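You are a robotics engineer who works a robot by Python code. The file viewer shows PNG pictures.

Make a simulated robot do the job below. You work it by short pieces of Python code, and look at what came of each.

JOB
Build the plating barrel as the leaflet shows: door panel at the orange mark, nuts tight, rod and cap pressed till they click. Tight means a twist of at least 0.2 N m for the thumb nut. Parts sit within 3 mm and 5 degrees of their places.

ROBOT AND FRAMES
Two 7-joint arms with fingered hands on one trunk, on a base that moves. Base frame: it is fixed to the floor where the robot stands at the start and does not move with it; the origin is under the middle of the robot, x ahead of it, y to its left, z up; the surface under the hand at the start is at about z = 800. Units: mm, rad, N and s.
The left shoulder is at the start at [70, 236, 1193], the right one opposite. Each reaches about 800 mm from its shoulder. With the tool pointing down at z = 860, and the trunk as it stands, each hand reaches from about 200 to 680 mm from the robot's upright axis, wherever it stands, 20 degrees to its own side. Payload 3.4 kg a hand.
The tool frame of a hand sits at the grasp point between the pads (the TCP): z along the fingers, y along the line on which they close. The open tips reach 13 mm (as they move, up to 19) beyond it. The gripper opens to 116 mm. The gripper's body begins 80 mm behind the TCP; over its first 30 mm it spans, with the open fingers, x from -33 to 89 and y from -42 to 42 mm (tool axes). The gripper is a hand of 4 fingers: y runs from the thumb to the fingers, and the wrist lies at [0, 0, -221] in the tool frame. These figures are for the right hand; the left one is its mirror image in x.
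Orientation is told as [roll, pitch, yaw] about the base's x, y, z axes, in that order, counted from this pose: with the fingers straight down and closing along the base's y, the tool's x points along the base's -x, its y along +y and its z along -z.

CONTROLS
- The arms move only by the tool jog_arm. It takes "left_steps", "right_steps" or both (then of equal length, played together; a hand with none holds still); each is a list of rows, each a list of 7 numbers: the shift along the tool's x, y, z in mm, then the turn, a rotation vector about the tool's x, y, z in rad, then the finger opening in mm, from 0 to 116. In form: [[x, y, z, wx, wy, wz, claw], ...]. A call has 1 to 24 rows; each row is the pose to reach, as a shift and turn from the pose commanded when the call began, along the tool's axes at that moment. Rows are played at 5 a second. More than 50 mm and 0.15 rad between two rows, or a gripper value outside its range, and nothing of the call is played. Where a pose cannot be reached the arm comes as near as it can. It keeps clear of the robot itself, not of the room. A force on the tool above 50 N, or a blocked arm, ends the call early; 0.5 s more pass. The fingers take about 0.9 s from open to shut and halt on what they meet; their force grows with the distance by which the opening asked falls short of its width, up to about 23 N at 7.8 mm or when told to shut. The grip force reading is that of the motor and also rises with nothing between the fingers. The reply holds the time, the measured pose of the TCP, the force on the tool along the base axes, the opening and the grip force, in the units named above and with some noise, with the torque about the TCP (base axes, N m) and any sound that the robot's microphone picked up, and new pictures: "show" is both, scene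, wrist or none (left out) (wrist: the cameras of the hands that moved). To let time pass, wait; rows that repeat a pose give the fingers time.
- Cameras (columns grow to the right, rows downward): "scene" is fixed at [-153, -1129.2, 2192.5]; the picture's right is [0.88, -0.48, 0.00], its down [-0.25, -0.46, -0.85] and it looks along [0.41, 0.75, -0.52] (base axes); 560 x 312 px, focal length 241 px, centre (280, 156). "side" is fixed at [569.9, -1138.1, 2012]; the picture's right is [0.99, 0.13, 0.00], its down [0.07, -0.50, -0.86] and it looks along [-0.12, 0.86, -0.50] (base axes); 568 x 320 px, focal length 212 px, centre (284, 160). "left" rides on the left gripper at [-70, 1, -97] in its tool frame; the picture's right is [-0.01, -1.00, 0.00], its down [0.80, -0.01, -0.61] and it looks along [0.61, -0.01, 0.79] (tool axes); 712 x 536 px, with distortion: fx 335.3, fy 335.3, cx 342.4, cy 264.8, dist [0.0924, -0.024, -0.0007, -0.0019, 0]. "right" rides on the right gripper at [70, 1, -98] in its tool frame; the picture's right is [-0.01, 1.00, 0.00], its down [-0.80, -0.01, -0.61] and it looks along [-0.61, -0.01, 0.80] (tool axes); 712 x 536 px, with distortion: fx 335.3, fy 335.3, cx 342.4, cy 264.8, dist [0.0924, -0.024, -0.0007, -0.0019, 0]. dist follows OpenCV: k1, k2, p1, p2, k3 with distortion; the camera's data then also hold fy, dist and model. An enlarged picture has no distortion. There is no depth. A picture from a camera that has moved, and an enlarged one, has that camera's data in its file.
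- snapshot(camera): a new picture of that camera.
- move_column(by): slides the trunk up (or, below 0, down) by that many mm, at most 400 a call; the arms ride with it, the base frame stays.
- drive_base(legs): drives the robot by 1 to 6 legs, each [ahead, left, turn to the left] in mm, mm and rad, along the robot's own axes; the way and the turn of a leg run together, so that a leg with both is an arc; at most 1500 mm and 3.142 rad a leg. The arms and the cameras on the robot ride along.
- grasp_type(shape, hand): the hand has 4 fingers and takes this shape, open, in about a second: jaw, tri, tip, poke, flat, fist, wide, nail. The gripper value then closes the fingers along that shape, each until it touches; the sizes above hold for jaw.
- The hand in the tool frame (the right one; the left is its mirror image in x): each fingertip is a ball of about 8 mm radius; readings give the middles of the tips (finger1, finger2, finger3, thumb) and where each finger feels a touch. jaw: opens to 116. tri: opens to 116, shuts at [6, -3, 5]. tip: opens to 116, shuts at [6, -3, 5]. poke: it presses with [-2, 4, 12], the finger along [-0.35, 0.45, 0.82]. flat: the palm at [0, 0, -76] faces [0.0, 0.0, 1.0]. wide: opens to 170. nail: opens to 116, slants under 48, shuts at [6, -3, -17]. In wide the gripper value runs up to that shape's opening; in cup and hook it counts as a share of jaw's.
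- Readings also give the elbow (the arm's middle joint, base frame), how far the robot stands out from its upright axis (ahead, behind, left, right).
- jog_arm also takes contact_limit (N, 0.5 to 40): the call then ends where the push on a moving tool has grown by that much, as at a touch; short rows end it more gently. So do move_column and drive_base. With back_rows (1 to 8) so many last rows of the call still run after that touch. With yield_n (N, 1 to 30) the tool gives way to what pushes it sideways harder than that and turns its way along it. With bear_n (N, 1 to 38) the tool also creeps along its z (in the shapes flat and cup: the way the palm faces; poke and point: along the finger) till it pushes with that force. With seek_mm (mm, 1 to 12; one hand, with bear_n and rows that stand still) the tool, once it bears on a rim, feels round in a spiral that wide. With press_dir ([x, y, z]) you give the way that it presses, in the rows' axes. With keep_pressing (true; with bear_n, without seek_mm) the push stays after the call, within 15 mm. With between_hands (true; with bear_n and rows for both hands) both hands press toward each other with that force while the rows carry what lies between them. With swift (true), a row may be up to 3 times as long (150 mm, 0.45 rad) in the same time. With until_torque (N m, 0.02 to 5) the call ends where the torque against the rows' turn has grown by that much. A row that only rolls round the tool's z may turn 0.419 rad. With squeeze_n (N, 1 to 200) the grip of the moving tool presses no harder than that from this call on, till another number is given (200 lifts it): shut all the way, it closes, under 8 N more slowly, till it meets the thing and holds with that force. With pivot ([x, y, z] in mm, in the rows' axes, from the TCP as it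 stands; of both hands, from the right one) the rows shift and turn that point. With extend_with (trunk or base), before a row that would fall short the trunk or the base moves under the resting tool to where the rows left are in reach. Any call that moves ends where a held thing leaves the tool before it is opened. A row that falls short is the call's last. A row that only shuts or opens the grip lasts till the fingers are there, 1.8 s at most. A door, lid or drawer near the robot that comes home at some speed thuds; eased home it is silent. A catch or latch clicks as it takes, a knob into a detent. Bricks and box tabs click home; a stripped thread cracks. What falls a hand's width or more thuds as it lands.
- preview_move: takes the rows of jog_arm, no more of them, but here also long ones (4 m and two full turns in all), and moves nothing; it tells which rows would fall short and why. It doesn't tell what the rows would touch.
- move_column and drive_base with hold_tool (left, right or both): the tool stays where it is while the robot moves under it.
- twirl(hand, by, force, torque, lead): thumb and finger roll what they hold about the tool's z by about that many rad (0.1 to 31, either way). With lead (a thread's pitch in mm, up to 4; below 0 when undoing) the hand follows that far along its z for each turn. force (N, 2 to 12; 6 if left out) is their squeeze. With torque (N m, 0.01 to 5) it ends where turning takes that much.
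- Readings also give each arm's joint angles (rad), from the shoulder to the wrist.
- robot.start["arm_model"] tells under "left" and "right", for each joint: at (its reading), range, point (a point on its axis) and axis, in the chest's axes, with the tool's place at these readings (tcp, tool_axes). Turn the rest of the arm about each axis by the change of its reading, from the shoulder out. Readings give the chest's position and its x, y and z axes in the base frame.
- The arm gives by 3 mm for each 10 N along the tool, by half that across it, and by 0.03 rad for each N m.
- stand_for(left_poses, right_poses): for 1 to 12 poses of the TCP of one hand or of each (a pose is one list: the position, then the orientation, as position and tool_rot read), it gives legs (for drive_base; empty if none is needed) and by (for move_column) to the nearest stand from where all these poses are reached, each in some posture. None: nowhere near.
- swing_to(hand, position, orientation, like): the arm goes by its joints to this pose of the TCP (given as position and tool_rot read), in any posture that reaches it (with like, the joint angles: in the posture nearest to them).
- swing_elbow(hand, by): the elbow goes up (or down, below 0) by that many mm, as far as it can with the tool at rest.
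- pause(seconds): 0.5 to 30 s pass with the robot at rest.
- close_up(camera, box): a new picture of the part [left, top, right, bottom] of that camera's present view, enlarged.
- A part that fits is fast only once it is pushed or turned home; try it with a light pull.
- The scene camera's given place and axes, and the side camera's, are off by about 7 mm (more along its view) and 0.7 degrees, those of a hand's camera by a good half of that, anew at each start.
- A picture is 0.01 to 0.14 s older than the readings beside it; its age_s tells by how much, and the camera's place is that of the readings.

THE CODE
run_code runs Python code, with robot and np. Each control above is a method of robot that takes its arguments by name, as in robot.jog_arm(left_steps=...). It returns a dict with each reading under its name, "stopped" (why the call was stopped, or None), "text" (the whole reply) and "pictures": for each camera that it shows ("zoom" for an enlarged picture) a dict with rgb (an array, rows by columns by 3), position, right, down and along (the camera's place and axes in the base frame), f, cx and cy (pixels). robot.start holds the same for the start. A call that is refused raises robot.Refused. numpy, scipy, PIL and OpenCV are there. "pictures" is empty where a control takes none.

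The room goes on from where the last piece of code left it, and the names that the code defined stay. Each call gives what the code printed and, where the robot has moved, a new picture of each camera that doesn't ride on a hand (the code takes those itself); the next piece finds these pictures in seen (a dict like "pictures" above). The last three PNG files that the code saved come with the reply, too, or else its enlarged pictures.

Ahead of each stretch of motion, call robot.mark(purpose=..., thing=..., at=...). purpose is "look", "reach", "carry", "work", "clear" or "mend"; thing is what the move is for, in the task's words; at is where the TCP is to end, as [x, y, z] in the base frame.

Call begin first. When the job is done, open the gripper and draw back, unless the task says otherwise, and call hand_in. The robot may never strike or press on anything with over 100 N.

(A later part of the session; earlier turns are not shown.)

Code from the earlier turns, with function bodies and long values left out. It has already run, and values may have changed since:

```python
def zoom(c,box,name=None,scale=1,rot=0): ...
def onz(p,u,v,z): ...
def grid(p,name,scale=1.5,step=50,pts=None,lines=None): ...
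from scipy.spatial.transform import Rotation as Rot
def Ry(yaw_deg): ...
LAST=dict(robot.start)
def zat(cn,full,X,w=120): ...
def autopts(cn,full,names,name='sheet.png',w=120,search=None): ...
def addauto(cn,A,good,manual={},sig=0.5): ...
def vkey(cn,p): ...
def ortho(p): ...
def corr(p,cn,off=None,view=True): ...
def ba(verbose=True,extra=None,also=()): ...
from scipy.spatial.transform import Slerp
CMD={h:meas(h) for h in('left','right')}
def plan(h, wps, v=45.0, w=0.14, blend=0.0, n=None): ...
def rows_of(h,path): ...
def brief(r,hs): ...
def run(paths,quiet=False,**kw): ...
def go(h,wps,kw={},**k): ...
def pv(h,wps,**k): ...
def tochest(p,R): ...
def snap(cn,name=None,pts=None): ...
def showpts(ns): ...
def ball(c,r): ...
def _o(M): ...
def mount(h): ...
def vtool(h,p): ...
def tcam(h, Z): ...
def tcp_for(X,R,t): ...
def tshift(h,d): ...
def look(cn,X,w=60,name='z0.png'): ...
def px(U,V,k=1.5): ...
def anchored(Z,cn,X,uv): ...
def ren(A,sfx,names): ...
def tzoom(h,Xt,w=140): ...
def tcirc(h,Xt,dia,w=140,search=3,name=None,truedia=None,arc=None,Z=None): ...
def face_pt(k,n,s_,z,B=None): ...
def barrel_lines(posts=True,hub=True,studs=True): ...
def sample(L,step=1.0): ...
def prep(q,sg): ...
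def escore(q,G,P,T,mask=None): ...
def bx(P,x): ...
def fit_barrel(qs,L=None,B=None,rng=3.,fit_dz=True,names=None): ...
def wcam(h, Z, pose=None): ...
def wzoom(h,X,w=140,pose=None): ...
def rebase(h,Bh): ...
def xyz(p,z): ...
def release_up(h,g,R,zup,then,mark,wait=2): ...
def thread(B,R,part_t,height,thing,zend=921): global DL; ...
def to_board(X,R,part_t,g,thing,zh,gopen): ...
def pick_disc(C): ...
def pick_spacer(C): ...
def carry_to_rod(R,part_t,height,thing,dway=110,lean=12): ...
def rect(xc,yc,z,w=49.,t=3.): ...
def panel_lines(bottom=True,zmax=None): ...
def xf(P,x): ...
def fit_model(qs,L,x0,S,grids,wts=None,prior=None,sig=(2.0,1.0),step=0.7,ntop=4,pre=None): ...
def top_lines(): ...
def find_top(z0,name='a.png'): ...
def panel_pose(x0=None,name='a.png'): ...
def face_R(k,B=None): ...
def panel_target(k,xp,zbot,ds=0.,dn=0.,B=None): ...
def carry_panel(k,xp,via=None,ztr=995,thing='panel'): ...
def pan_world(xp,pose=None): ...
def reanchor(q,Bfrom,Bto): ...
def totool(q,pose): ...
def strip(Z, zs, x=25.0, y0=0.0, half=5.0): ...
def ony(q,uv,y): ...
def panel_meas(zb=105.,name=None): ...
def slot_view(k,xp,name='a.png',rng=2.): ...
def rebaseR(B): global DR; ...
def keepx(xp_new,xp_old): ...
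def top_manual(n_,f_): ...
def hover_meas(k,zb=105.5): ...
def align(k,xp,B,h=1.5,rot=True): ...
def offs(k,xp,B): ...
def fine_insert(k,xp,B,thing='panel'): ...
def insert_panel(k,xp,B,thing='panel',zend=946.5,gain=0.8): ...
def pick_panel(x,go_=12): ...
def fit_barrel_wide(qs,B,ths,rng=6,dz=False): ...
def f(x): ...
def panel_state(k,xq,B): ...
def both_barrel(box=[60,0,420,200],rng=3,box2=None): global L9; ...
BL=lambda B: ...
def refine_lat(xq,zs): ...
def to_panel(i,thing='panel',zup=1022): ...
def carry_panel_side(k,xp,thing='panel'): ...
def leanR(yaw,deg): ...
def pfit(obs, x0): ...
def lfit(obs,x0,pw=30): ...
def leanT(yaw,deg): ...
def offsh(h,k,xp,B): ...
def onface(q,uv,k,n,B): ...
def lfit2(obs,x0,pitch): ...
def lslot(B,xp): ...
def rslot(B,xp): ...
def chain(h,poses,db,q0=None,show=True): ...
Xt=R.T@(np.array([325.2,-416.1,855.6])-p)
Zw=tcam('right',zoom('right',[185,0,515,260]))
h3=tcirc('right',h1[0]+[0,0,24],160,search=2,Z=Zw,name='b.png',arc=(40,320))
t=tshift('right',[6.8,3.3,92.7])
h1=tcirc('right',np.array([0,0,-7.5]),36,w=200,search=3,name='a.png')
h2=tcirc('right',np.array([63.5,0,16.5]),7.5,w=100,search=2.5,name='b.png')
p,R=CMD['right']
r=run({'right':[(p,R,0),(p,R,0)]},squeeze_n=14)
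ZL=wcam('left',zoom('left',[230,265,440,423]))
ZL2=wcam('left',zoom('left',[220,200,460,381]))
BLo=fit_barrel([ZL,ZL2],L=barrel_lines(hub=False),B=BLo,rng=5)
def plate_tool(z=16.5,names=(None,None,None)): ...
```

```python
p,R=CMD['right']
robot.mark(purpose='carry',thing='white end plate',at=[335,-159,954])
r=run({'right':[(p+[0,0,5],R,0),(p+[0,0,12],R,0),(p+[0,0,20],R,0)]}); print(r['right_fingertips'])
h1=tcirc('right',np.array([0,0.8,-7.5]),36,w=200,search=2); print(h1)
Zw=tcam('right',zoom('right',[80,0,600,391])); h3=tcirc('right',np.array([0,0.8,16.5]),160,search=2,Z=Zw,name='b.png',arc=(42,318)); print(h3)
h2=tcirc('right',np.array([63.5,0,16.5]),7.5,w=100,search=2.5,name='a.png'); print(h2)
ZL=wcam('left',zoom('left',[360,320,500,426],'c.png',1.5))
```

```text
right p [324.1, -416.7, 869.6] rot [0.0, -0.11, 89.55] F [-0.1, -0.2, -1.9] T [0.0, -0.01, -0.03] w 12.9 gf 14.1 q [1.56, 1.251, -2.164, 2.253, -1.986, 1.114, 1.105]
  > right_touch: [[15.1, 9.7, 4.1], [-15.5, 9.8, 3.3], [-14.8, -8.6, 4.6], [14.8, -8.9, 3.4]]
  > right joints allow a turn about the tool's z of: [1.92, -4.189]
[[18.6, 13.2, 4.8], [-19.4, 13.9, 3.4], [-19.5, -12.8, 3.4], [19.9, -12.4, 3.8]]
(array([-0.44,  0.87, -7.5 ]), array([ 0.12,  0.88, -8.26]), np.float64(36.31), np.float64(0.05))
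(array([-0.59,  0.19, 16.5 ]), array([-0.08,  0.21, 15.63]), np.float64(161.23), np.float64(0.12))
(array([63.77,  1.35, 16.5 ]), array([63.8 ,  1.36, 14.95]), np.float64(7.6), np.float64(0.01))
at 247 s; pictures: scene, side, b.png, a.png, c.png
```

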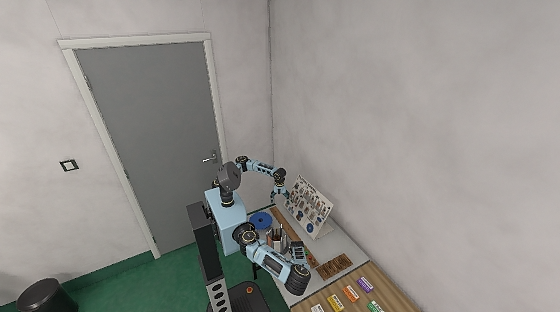

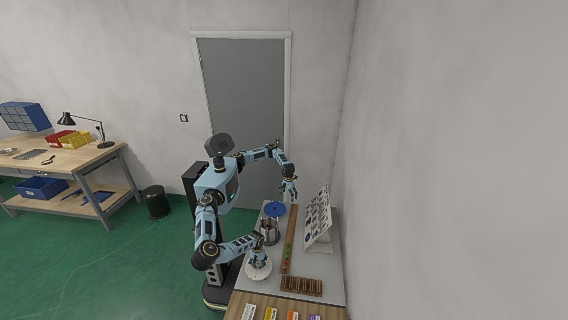

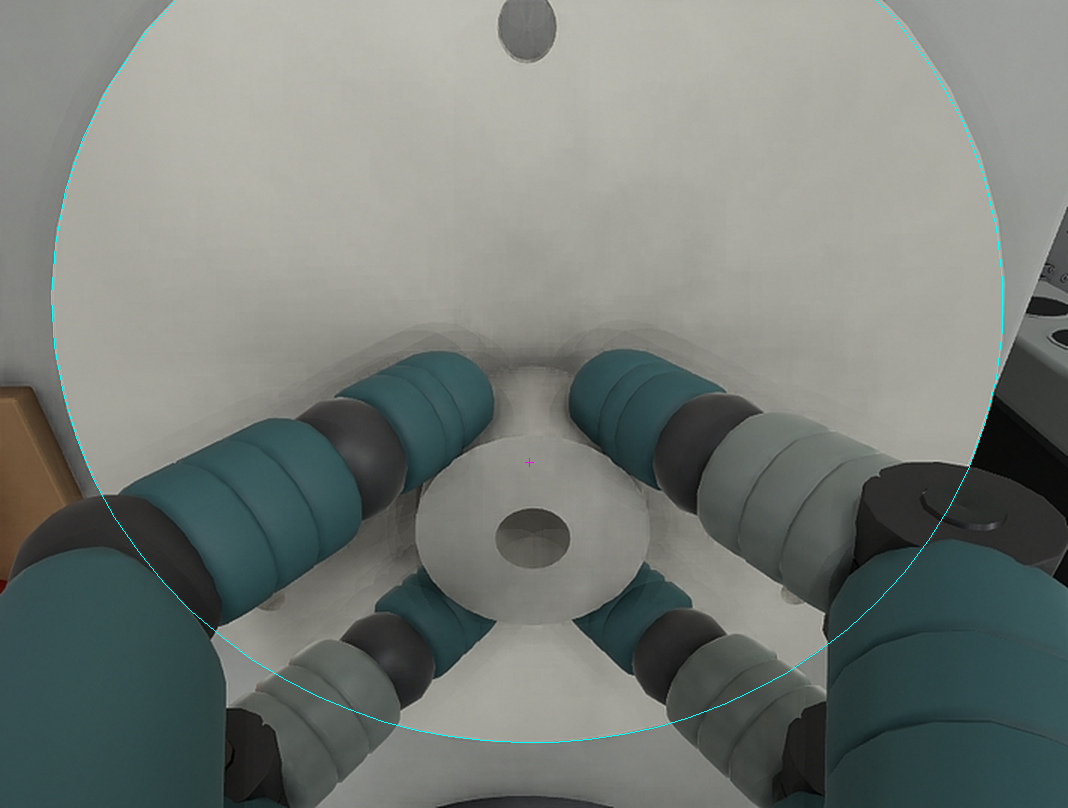

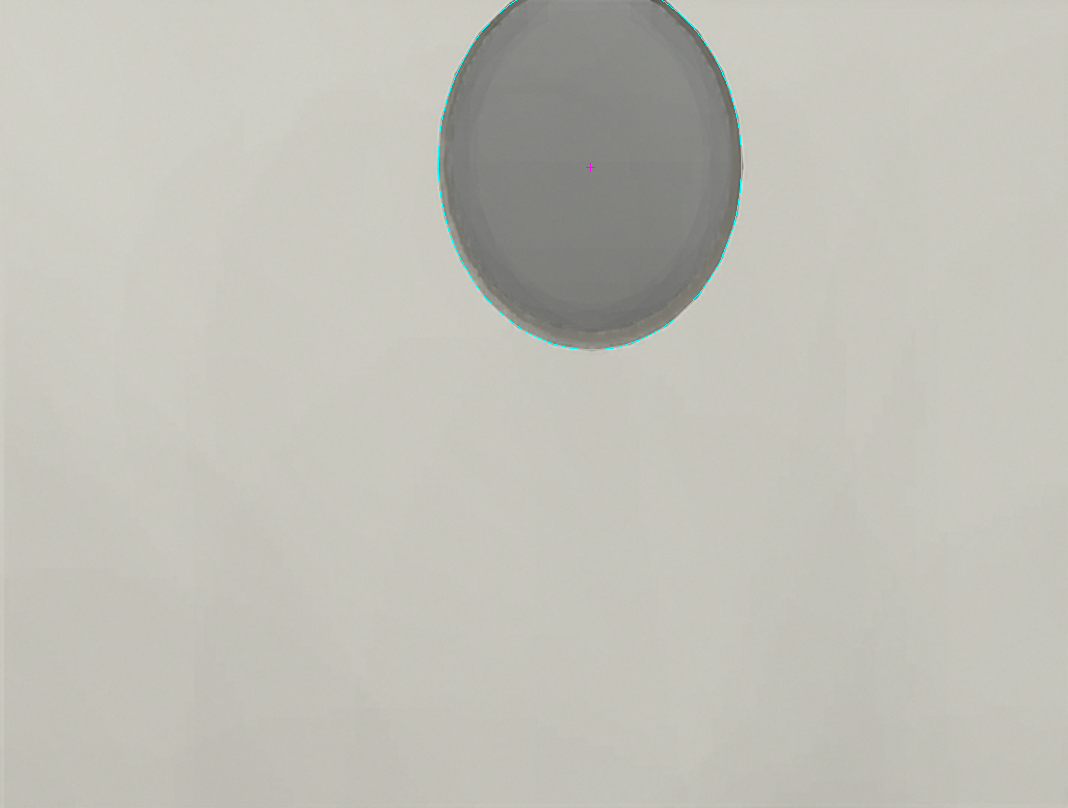

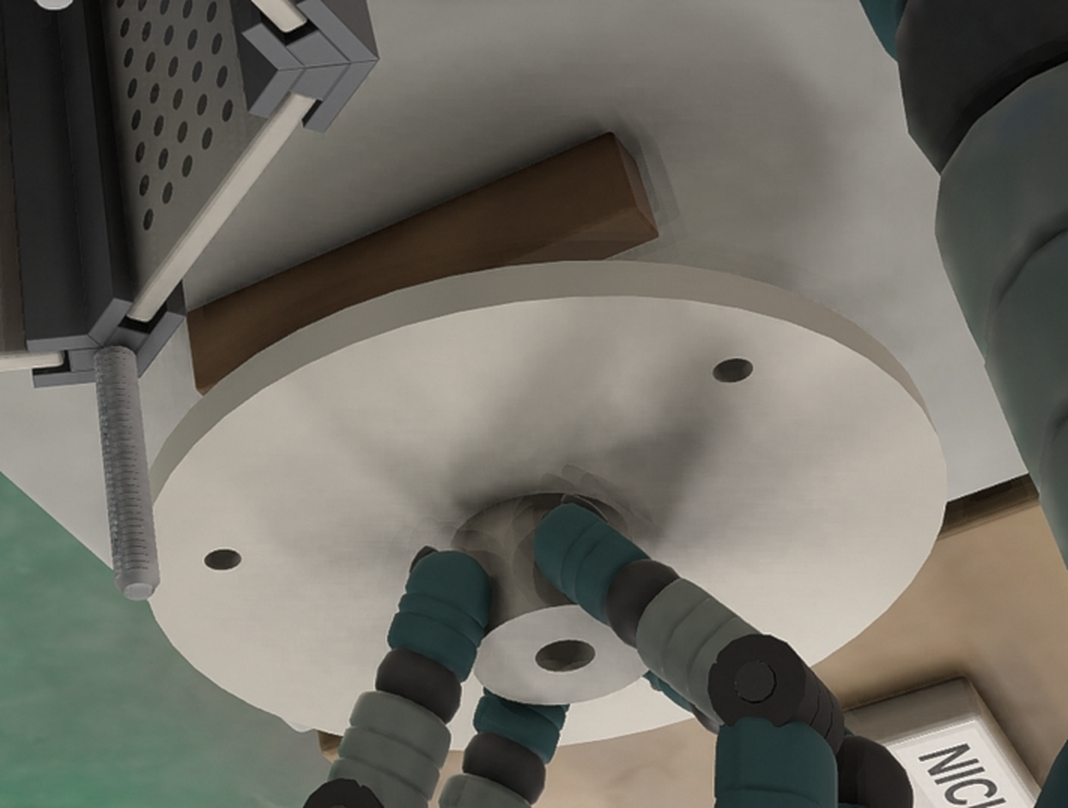

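```python
Rt=Ry(93.2); t=tcp_for(np.array([334.3,-158.6,992.]),Rt,np.array([0,0.6,23.7])); print(t)
w=[(np.array([328,-405,945.]),None,0,32),(np.array([332,-345,1028.]),Ry(91),0,40),(t+[0,-25,8],Rt,0,38),(t,Rt,0,12)]
pv('right',w,blend=0.5)
r=go('right',w,blend=0.5)
ZL=wcam('left',zoom('left',[230,330,450,496],'a.png',1.5)); Zr=tcam('right',zoom('right',[285,0,385,75],'b.png',1)); snap('left','c.png');
```

```text
[ 334.9  -158.57 1015.7 ]
12 every row is in reach
right p [325.3, -399.0, 950.6] rot [-0.23, -0.29, 89.55] F [0.2, 0.6, -1.0] T [-0.01, 0.02, -0.01] w 0.2 gf 2.6 q [1.733, 1.302, -2.056, 2.393, -1.791, 1.311, 1.115]
  > right joints allow a turn about the tool's z of: [1.92, -4.014]
  > stopped in row 5 (right hand): the held thing left the tool; the commanded pose is now the measured one
STOPPED stopped in row 5 (right hand): the held thing left the tool; the commanded pose is now the measured one
at 248 s; pictures: scene, side, a.png, b.png, c.png
```

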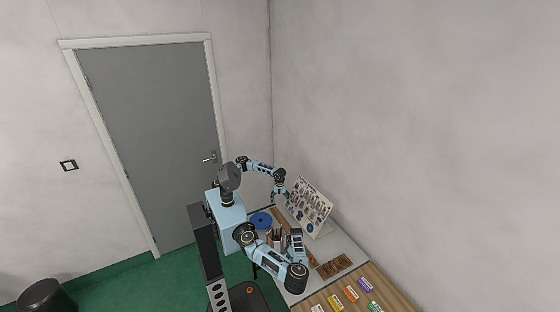

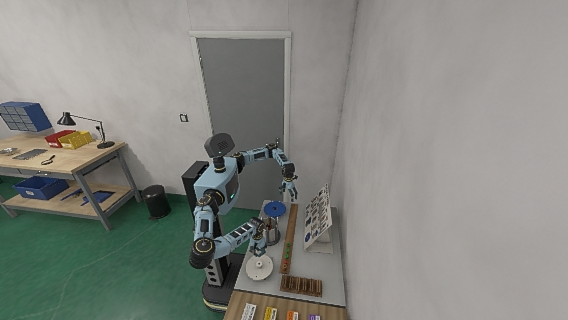

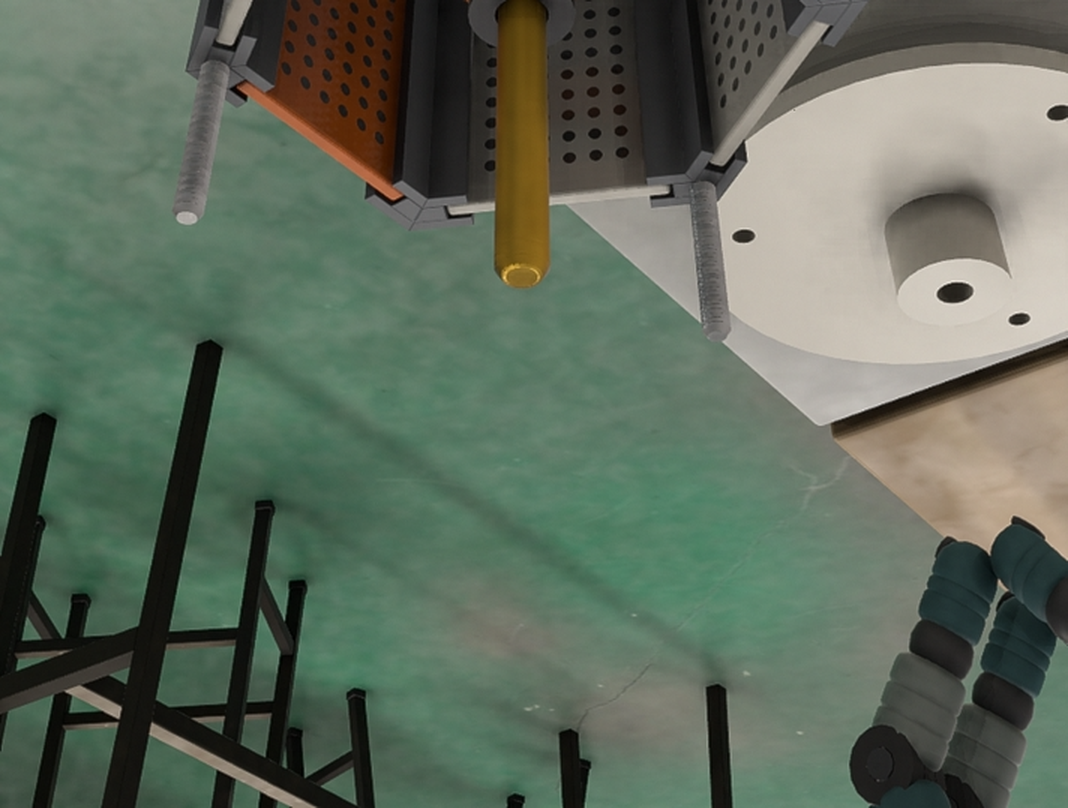

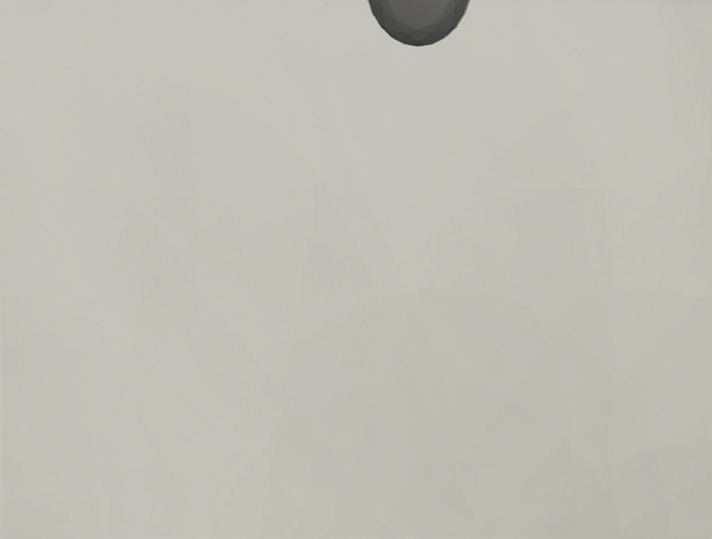

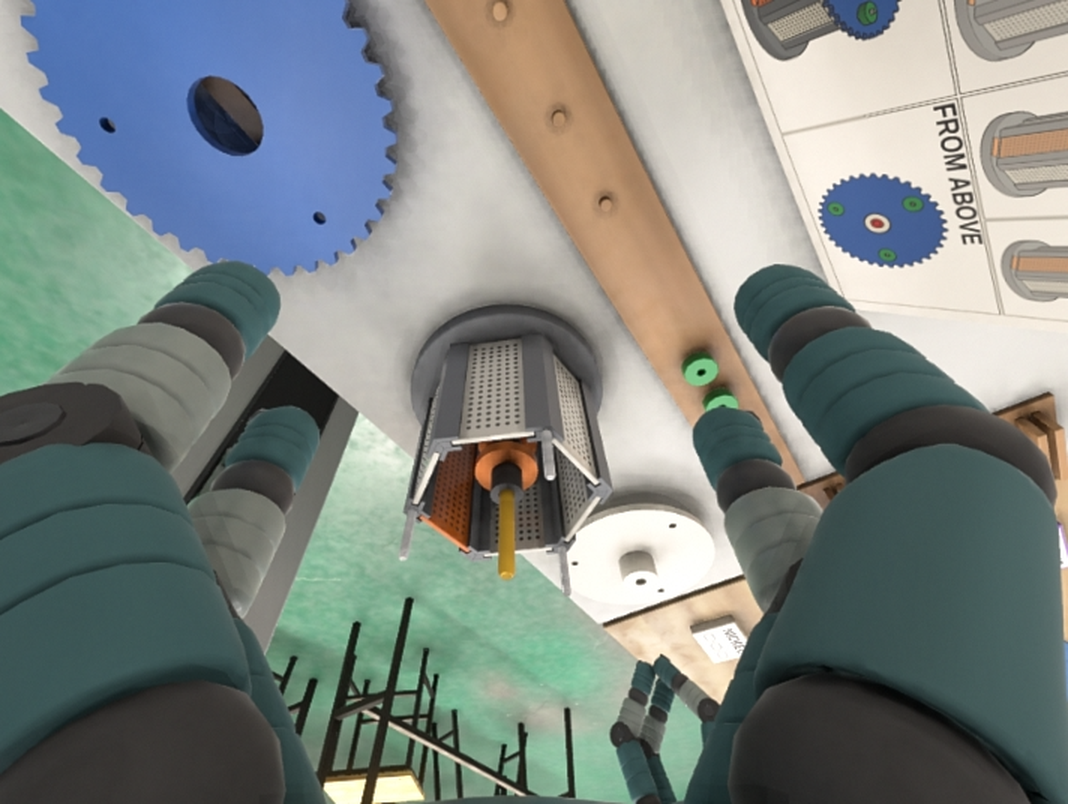

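```python
print(LAST['text'])
snap('right','a.png'); look('side',np.array([325,-400,830.]),50,'b.png'); ZL=wcam('left',zoom('left',[360,320,500,426],'c.png',1.5))
```

```text
time: 248.1
left_position: [443.8, -9.5, 1058.5]
left_tool_rot: [-0.003, -0.005, 0.942]
left_ft_force: [-0.1, -0.6, -0.8]
left_wrist_torque: [0.0, 0.0, -0.02]
left_gripper_width: 96.3
left_grasp_force: 0.1
left_shape: jaw
left_fingertips: [[-19.1, 56.2, 5.7], [18.8, 56.5, 4.5], [18.6, -54.7, 4.9], [-18.9, -56.1, 4.7]]
left_joint angles: [1.609, 0.782, -1.524, 1.904, -1.529, 1.63, 0.497]
left_elbow: [283.3, 253.7, 1258.9]
right_position: [325.3, -399.0, 950.6]
right_tool_rot: [-0.004, -0.005, 1.563]
right_ft_force: [0.2, 0.6, -1.0]
right_wrist_torque: [-0.01, 0.02, -0.01]
right_gripper_width: 0.2
right_grasp_force: 2.6
right_shape: tip
right_fingertips: [[19.0, 7.9, 4.9], [-19.1, 8.1, 4.5], [-18.4, -6.4, 5.2], [18.0, -5.7, 4.7]]
right_joint angles: [1.733, 1.302, -2.056, 2.393, -1.791, 1.311, 1.115]
right_elbow: [167.9, -645.5, 1253.5]
right joints allow a turn about the tool's z of: [1.92, -4.014]
trunk travel left (down, up): [-762.0, 178.0]
robot x, y, heading: [-0.3, -153.5, 0.002]
stands out: [517.0, 263.0, 470.0, 562.0]
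chest position: [1.9, -157.0, 1251.0]
chest axes: [[1.0, -0.0016, -0.0022], [0.0016, 1.0, 0.0012], [0.0022, -0.0012, 1.0]]
stopped in row 5 (right hand): the held thing left the tool; the commanded pose is now the measured one
at 248 s; pictures: a.png, b.png, c.png
```

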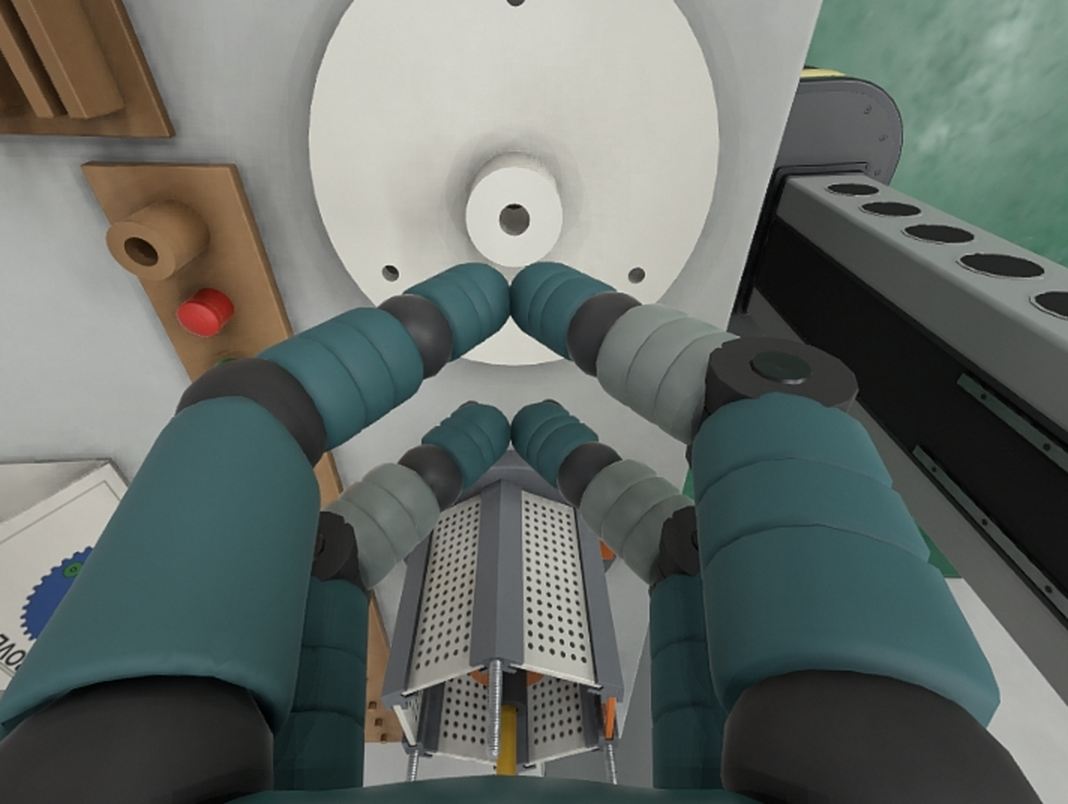

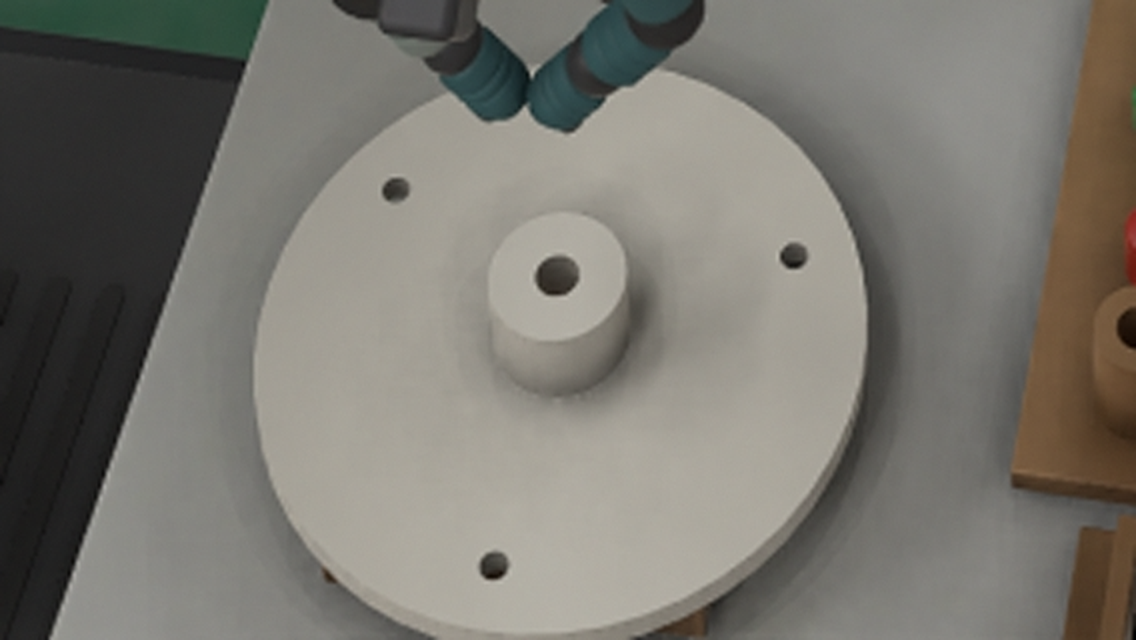

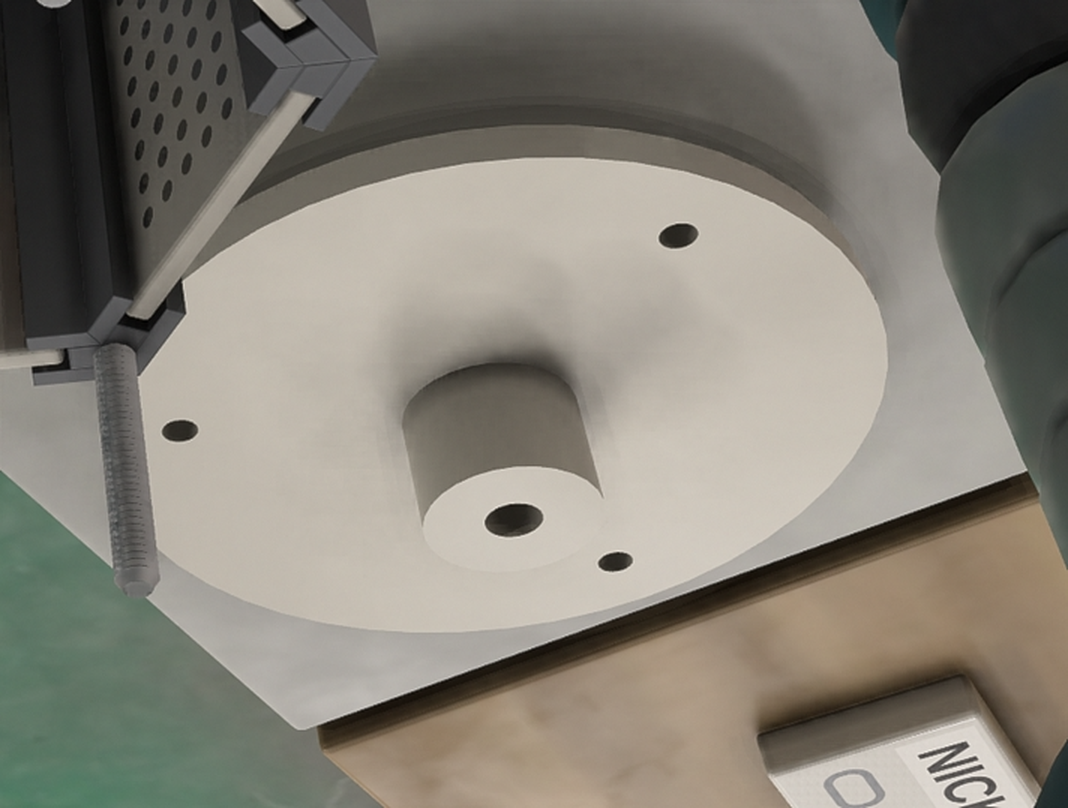

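```python
p,R=CMD['right']; q=tcam('right',snap('right'))
z=p[2]-832.3
c0=onz(q,*px(514,219),z-24); print(c0)
h1=tcirc('right',c0,11.5,w=80,search=2); print(h1)
Zw=tcam('right',zoom('right',[185,0,515,260])); h3=tcirc('right',h1[0]+[0,0,24],160,search=2,Z=Zw,arc=(40,320)); print(h3)
hs=[tcirc('right',onz(q,*px(*uv),z),7.5,w=70,search=1.5) for uv in [(390,273),(637,275)]]
for x in hs: print(x)
d=hs[1][0]-hs[0][0]; print(np.linalg.norm(d),np.degrees(np.arctan2(-d[0],d[1])))
```

```text
[ 6.05  1.99 94.3 ]
(array([ 5.62,  2.12, 94.3 ]), array([ 5.76,  2.12, 93.83]), np.float64(11.53), np.float64(0.0))
(array([  5.96,   2.26, 118.3 ]), array([  5.94,   2.26, 118.35]), np.float64(159.96), np.float64(0.09))
(array([-24.6 , -53.52, 118.3 ]), array([-24.34, -53.36, 117.67]), np.float64(7.52), np.float64(0.0))
(array([-27.38,  56.56, 118.3 ]), array([-26.82,  56.23, 116.99]), np.float64(7.55), np.float64(0.0))
110.11373847962496 1.447977346761513
at 248 s; pictures: 658_zoom.png, 660_zoom.png, 662_zoom.png
```

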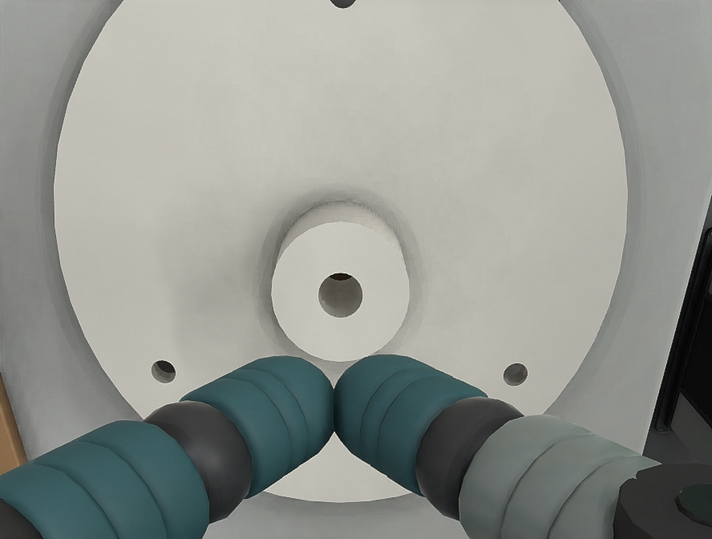

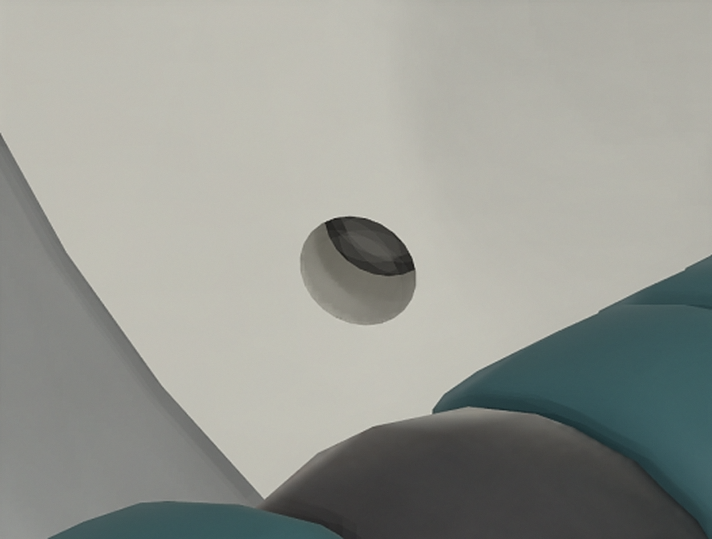

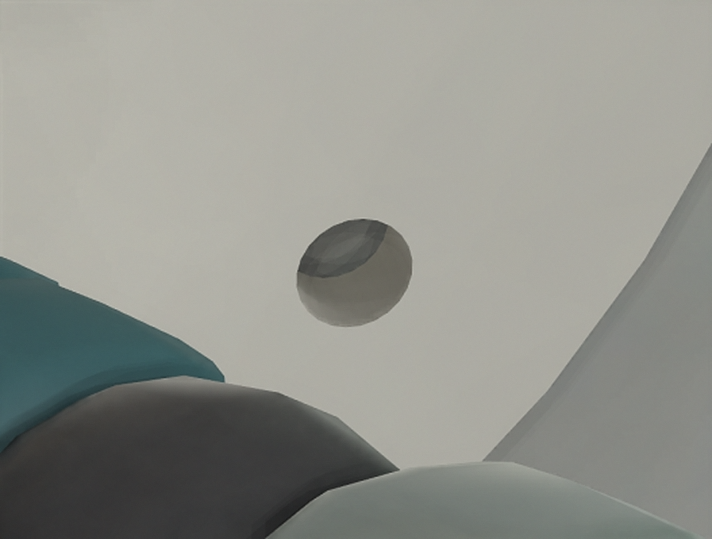

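```python
p,R0_=CMD['right']; t=tshift('right',[5.9,1.9,118.3-14.6]); R=R0_@Rot.from_rotvec([0,0,np.radians(1.45)]).as_matrix()
robot.mark(purpose='mend',thing='white end plate',at=t.tolist())
r=go('right',[(t+[0,0,60],R,32,22),(t+[0,0,14],R,32,22),(t+[0,0,2],R,30,8),(t,R,30,4)],kw=dict(squeeze_n=20))
h1=tcirc('right',np.array([0,0,-9.4]),36,w=200,search=3); print(h1)
ZL=wcam('left',zoom('left',[380,340,470,408],'c.png',1.5))
```

```text
right p [326.2, -404.6, 845.6] rot [0.0, -0.29, 88.12] F [-0.1, -0.3, 0.1] T [0.01, -0.04, 0.01] w 29.1 gf 0.0 q [1.473, 1.168, -2.147, 2.196, -2.035, 1.068, 1.19]
  > right joints allow a turn about the tool's z of: [1.745, -4.189]
(array([-1.63,  1.74, -9.4 ]), array([ -0.76,   1.75, -10.53]), np.float64(36.47), np.float64(0.05))
at 250 s; pictures: scene, side, c.png
```

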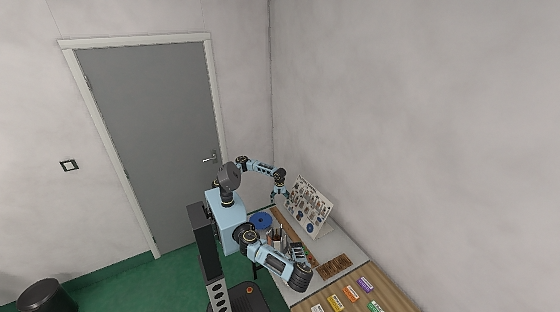

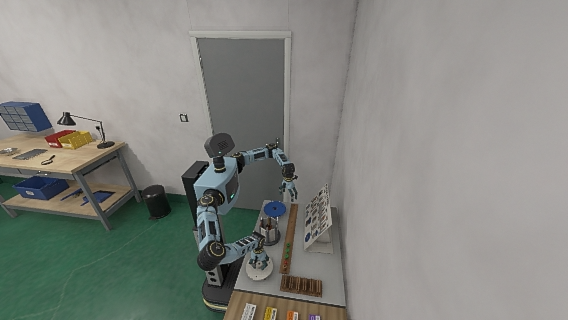

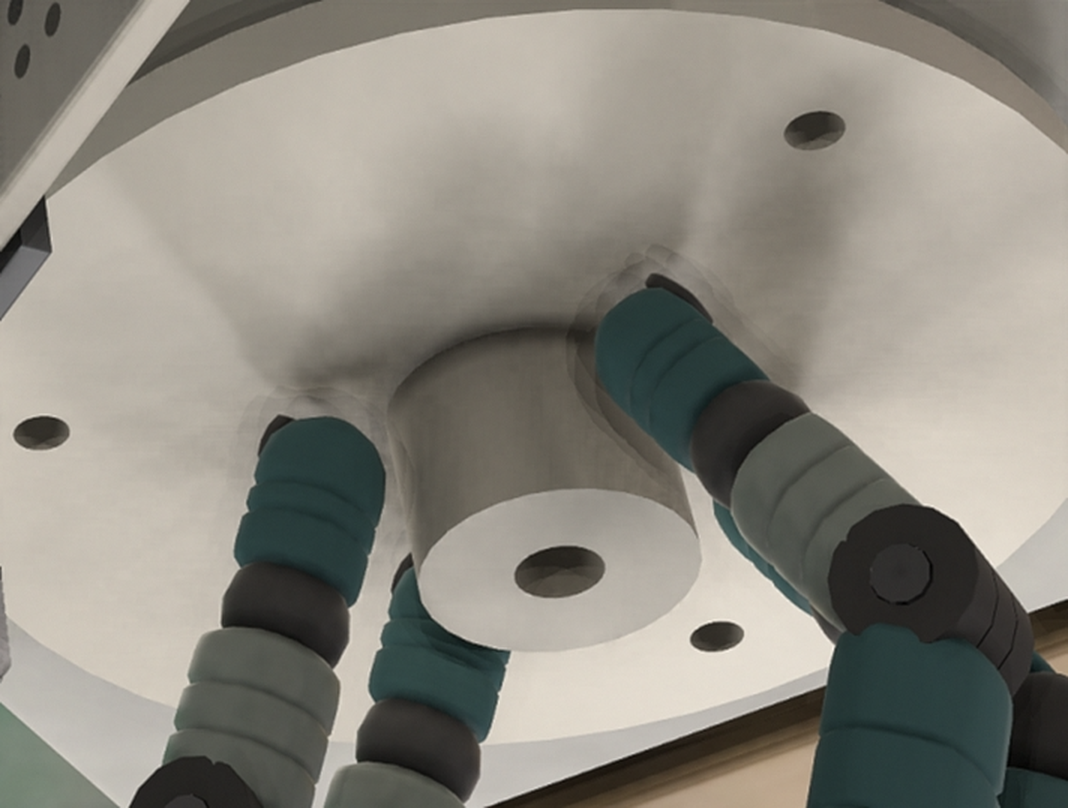

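```python
R=CMD['right'][1]; p=tshift('right',[-0.8,1.0,0])
r=run({'right':[(p,R,22),(p,R,0),(p,R,0),(p,R,0)]},squeeze_n=20); print(r['right_fingertips'])
h1=tcirc('right',np.array([0,0.8,-10.5]),36,w=200,search=2); print(h1)
if r['right_grasp_force']>12:
    robot.mark(purpose='carry',thing='white end plate',at=[335,-159,954])
    r=run({'right':[(p+[0,0,z],R,0) for z in (3,9,18,30)]}); print(r['right_fingertips'])
    h1=tcirc('right',np.array([0,0.8,-10.5]),36,w=200,search=2,name='a.png'); print(h1)
    h2=tcirc('right',np.array([63.5,0,13.5]),7.5,w=100,search=2.5); print(h2)
```

```text
right p [324.1, -403.5, 844.2] rot [0.0, -0.29, 88.12] F [0.5, 0.1, -0.4] T [0.01, 0.0, -0.01] w 14.7 gf 14.1 q [1.459, 1.161, -2.145, 2.19, -2.047, 1.061, 1.199]
  > left_mean force: [-0.14, -0.1, 0.08]
  > right_mean force: [-0.1, 0.25, 0.26]
  > right_touch: [[16.0, 10.1, 3.9], [-14.7, 9.4, 4.5], [-15.3, -9.4, 4.3], [15.0, -10.7, 4.0]]
  > right joints allow a turn about the tool's z of: [1.745, -4.189]
[[19.2, 14.0, 3.8], [-18.5, 13.4, 3.7], [-18.8, -13.4, 3.1], [19.1, -12.8, 4.1]]
(array([ -0.37,   0.3 , -10.5 ]), array([  0.42,   0.32, -11.53]), np.float64(36.43), np.float64(0.05))
right p [323.0, -405.3, 875.2] rot [-0.11, -0.29, 88.12] F [1.0, 0.0, -2.4] T [0.01, -0.02, -0.01] w 14.9 gf 20.2 q [1.513, 1.222, -2.108, 2.267, -1.995, 1.138, 1.176]
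  > right_touch: [[15.2, 9.8, 4.3], [-15.8, 8.8, 3.9], [-14.0, -8.9, 4.6], [15.2, -9.0, 2.6]]
  > right joints allow a turn about the tool's z of: [1.745, -4.189]
[[19.2, 14.0, 3.8], [-18.5, 13.4, 3.7], [-18.9, -11.7, 4.5], [19.2, -13.5, 2.4]]
(array([ -0.57,   0.57, -10.5 ]), array([  0.37,   0.6 , -11.72]), np.float64(36.52), np.float64(0.06))
(array([64.18,  1.11, 13.5 ]), array([64.22,  1.14, 11.05]), np.float64(7.67), np.float64(0.0))
at 253 s; pictures: scene, side, a.png
```

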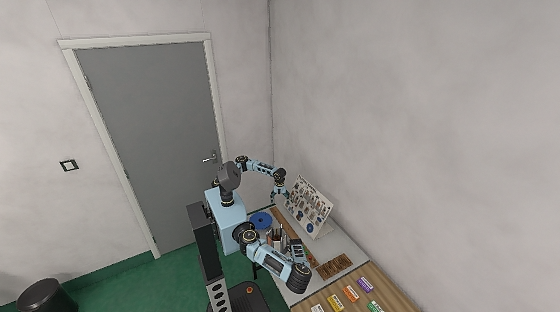

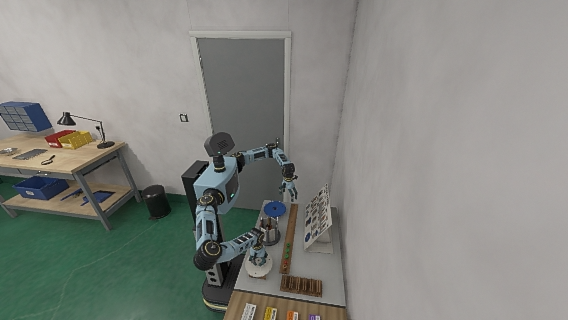

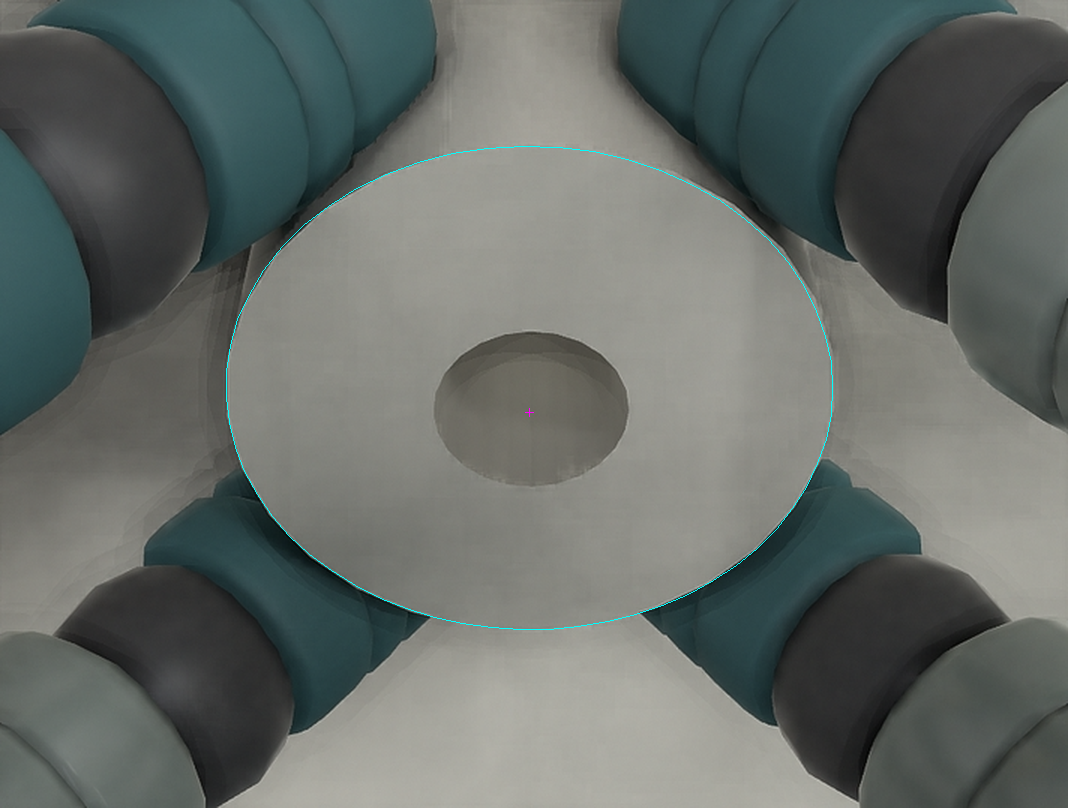

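```python
p,R=CMD['right']
r=run({'right':[(p+[0.04*z,0.05*z,z],R,0) for z in (5,15,30,47,64,81,98,113,125,133)]}); print(r['right_fingertips'])
h1=tcirc('right',np.array([0,0.6,-11.7]),36,w=200,search=2,name='a.png'); print(h1)
h2=tcirc('right',np.array([64,1,12.3]),7.5,w=100,search=2.5); print(h2)
```

```text
right p [328.1, -397.6, 1008.9] rot [0.0, -0.29, 88.12] F [-0.1, -0.1, -1.3] T [-0.01, 0.01, -0.03] w 14.9 gf 19.9 q [1.782, 1.332, -1.892, 2.421, -1.625, 1.454, 1.115]
  > right_touch: [[15.4, 10.2, 4.1], [-15.6, 8.2, 4.3], [-14.8, -10.2, 3.3], [15.7, -9.0, 2.9]]
  > right joints allow a turn about the tool's z of: [1.745, -4.014]
[[19.2, 14.0, 3.8], [-18.8, 12.2, 4.4], [-18.9, -11.7, 4.5], [19.2, -13.5, 2.4]]
(array([  0.54,   0.33, -11.7 ]), array([  0.62,   0.33, -11.81]), np.float64(36.04), np.float64(0.1))
(array([64.41,  2.46, 12.3 ]), array([64.43,  2.46, 11.12]), np.float64(7.58), np.float64(0.0))
at 255 s; pictures: scene, side, a.png
```

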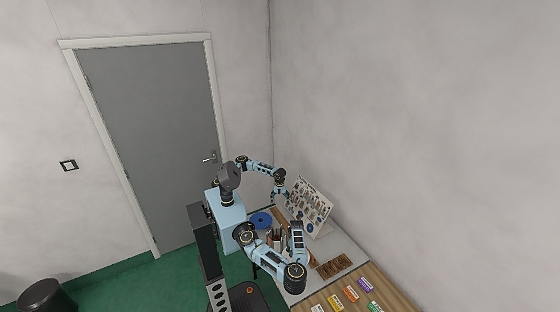

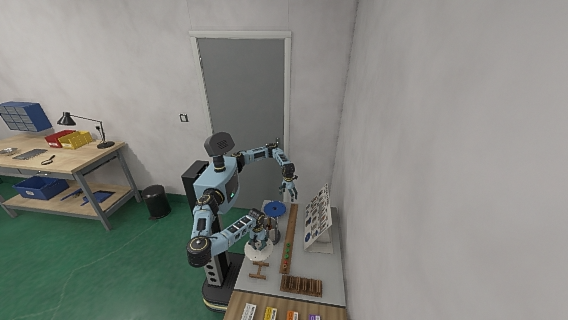

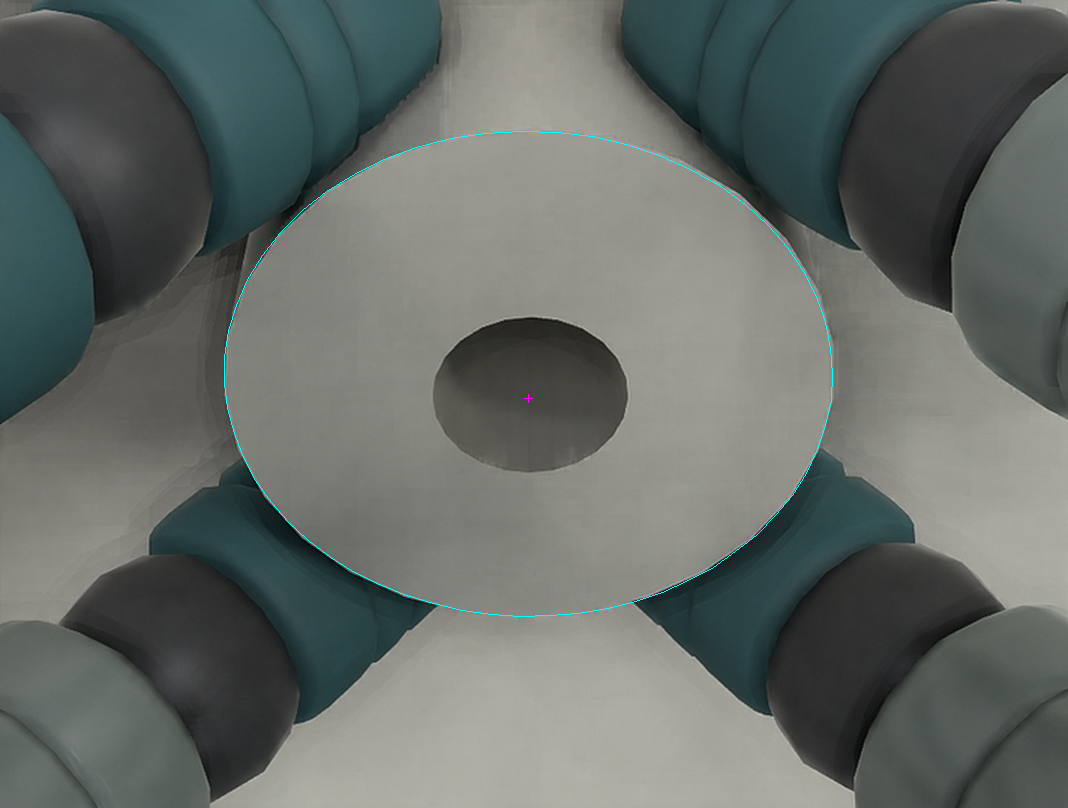

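```python
p,R=CMD['right']; Rt=Ry(94.4); t=tcp_for(np.array([334.0,-158.6,991.]),Rt,np.array([0.6,0.3,20.2])); print(t)
def ease(p0,R0_,p1,R1,n,g,bump=0.):
    sl=Slerp([0,1],Rot.from_matrix([R0_,R1])); out=[]
    for i in range(1,n+1):
        u=i/n; s=0.5*(u*u*(3-2*u))+0.5*u; out.append((p0+(p1-p0)*s+[0,0,bump*np.sin(np.pi*u)],sl(s).as_matrix(),g))
    return out
r=run({'right':ease(p,R,t,Rt,11,0,8)}); print(r['right_fingertips'])
ZL=wcam('left',zoom('left',[230,330,450,496],'a.png',1.5)); Zr=tcam('right',zoom('right',[290,0,390,75],'b.png',1)); snap('left','c.png');
h1=tcirc('right',np.array([0,0.6,-11.7]),36,w=200,search=2); print(h1)
h2=tcirc('right',np.array([64,2.5,12.3]),7.5,w=100,search=2.5); print(h2)
```

```text
[ 334.25 -157.98 1011.2 ]
right p [335.5, -156.6, 1009.2] rot [-0.06, 0.0, 94.31] F [0.4, 0.4, -2.0] T [-0.03, -0.02, 0.01] w 14.8 gf 20.1 q [1.717, 0.342, -1.777, 2.039, -1.52, 1.37, 1.6]
  > right_touch: [[15.9, 10.2, 3.2], [-15.3, 8.0, 3.8], [-13.4, -10.0, 5.0], [16.6, -10.0, 2.7]]
  > right joints allow a turn about the tool's z of: [1.396, -4.538]
[[18.9, 13.5, 3.1], [-18.9, 10.9, 3.7], [-19.3, -11.5, 3.5], [19.2, -13.5, 2.4]]
(array([  0.67,  -0.27, -11.7 ]), array([  0.95,  -0.26, -12.06]), np.float64(36.15), np.float64(0.05))
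(array([64.54,  3.1 , 12.3 ]), array([64.55,  3.09, 11.74]), np.float64(7.54), np.float64(0.1))
at 259 s; pictures: scene, side, a.png, b.png, c.png
```

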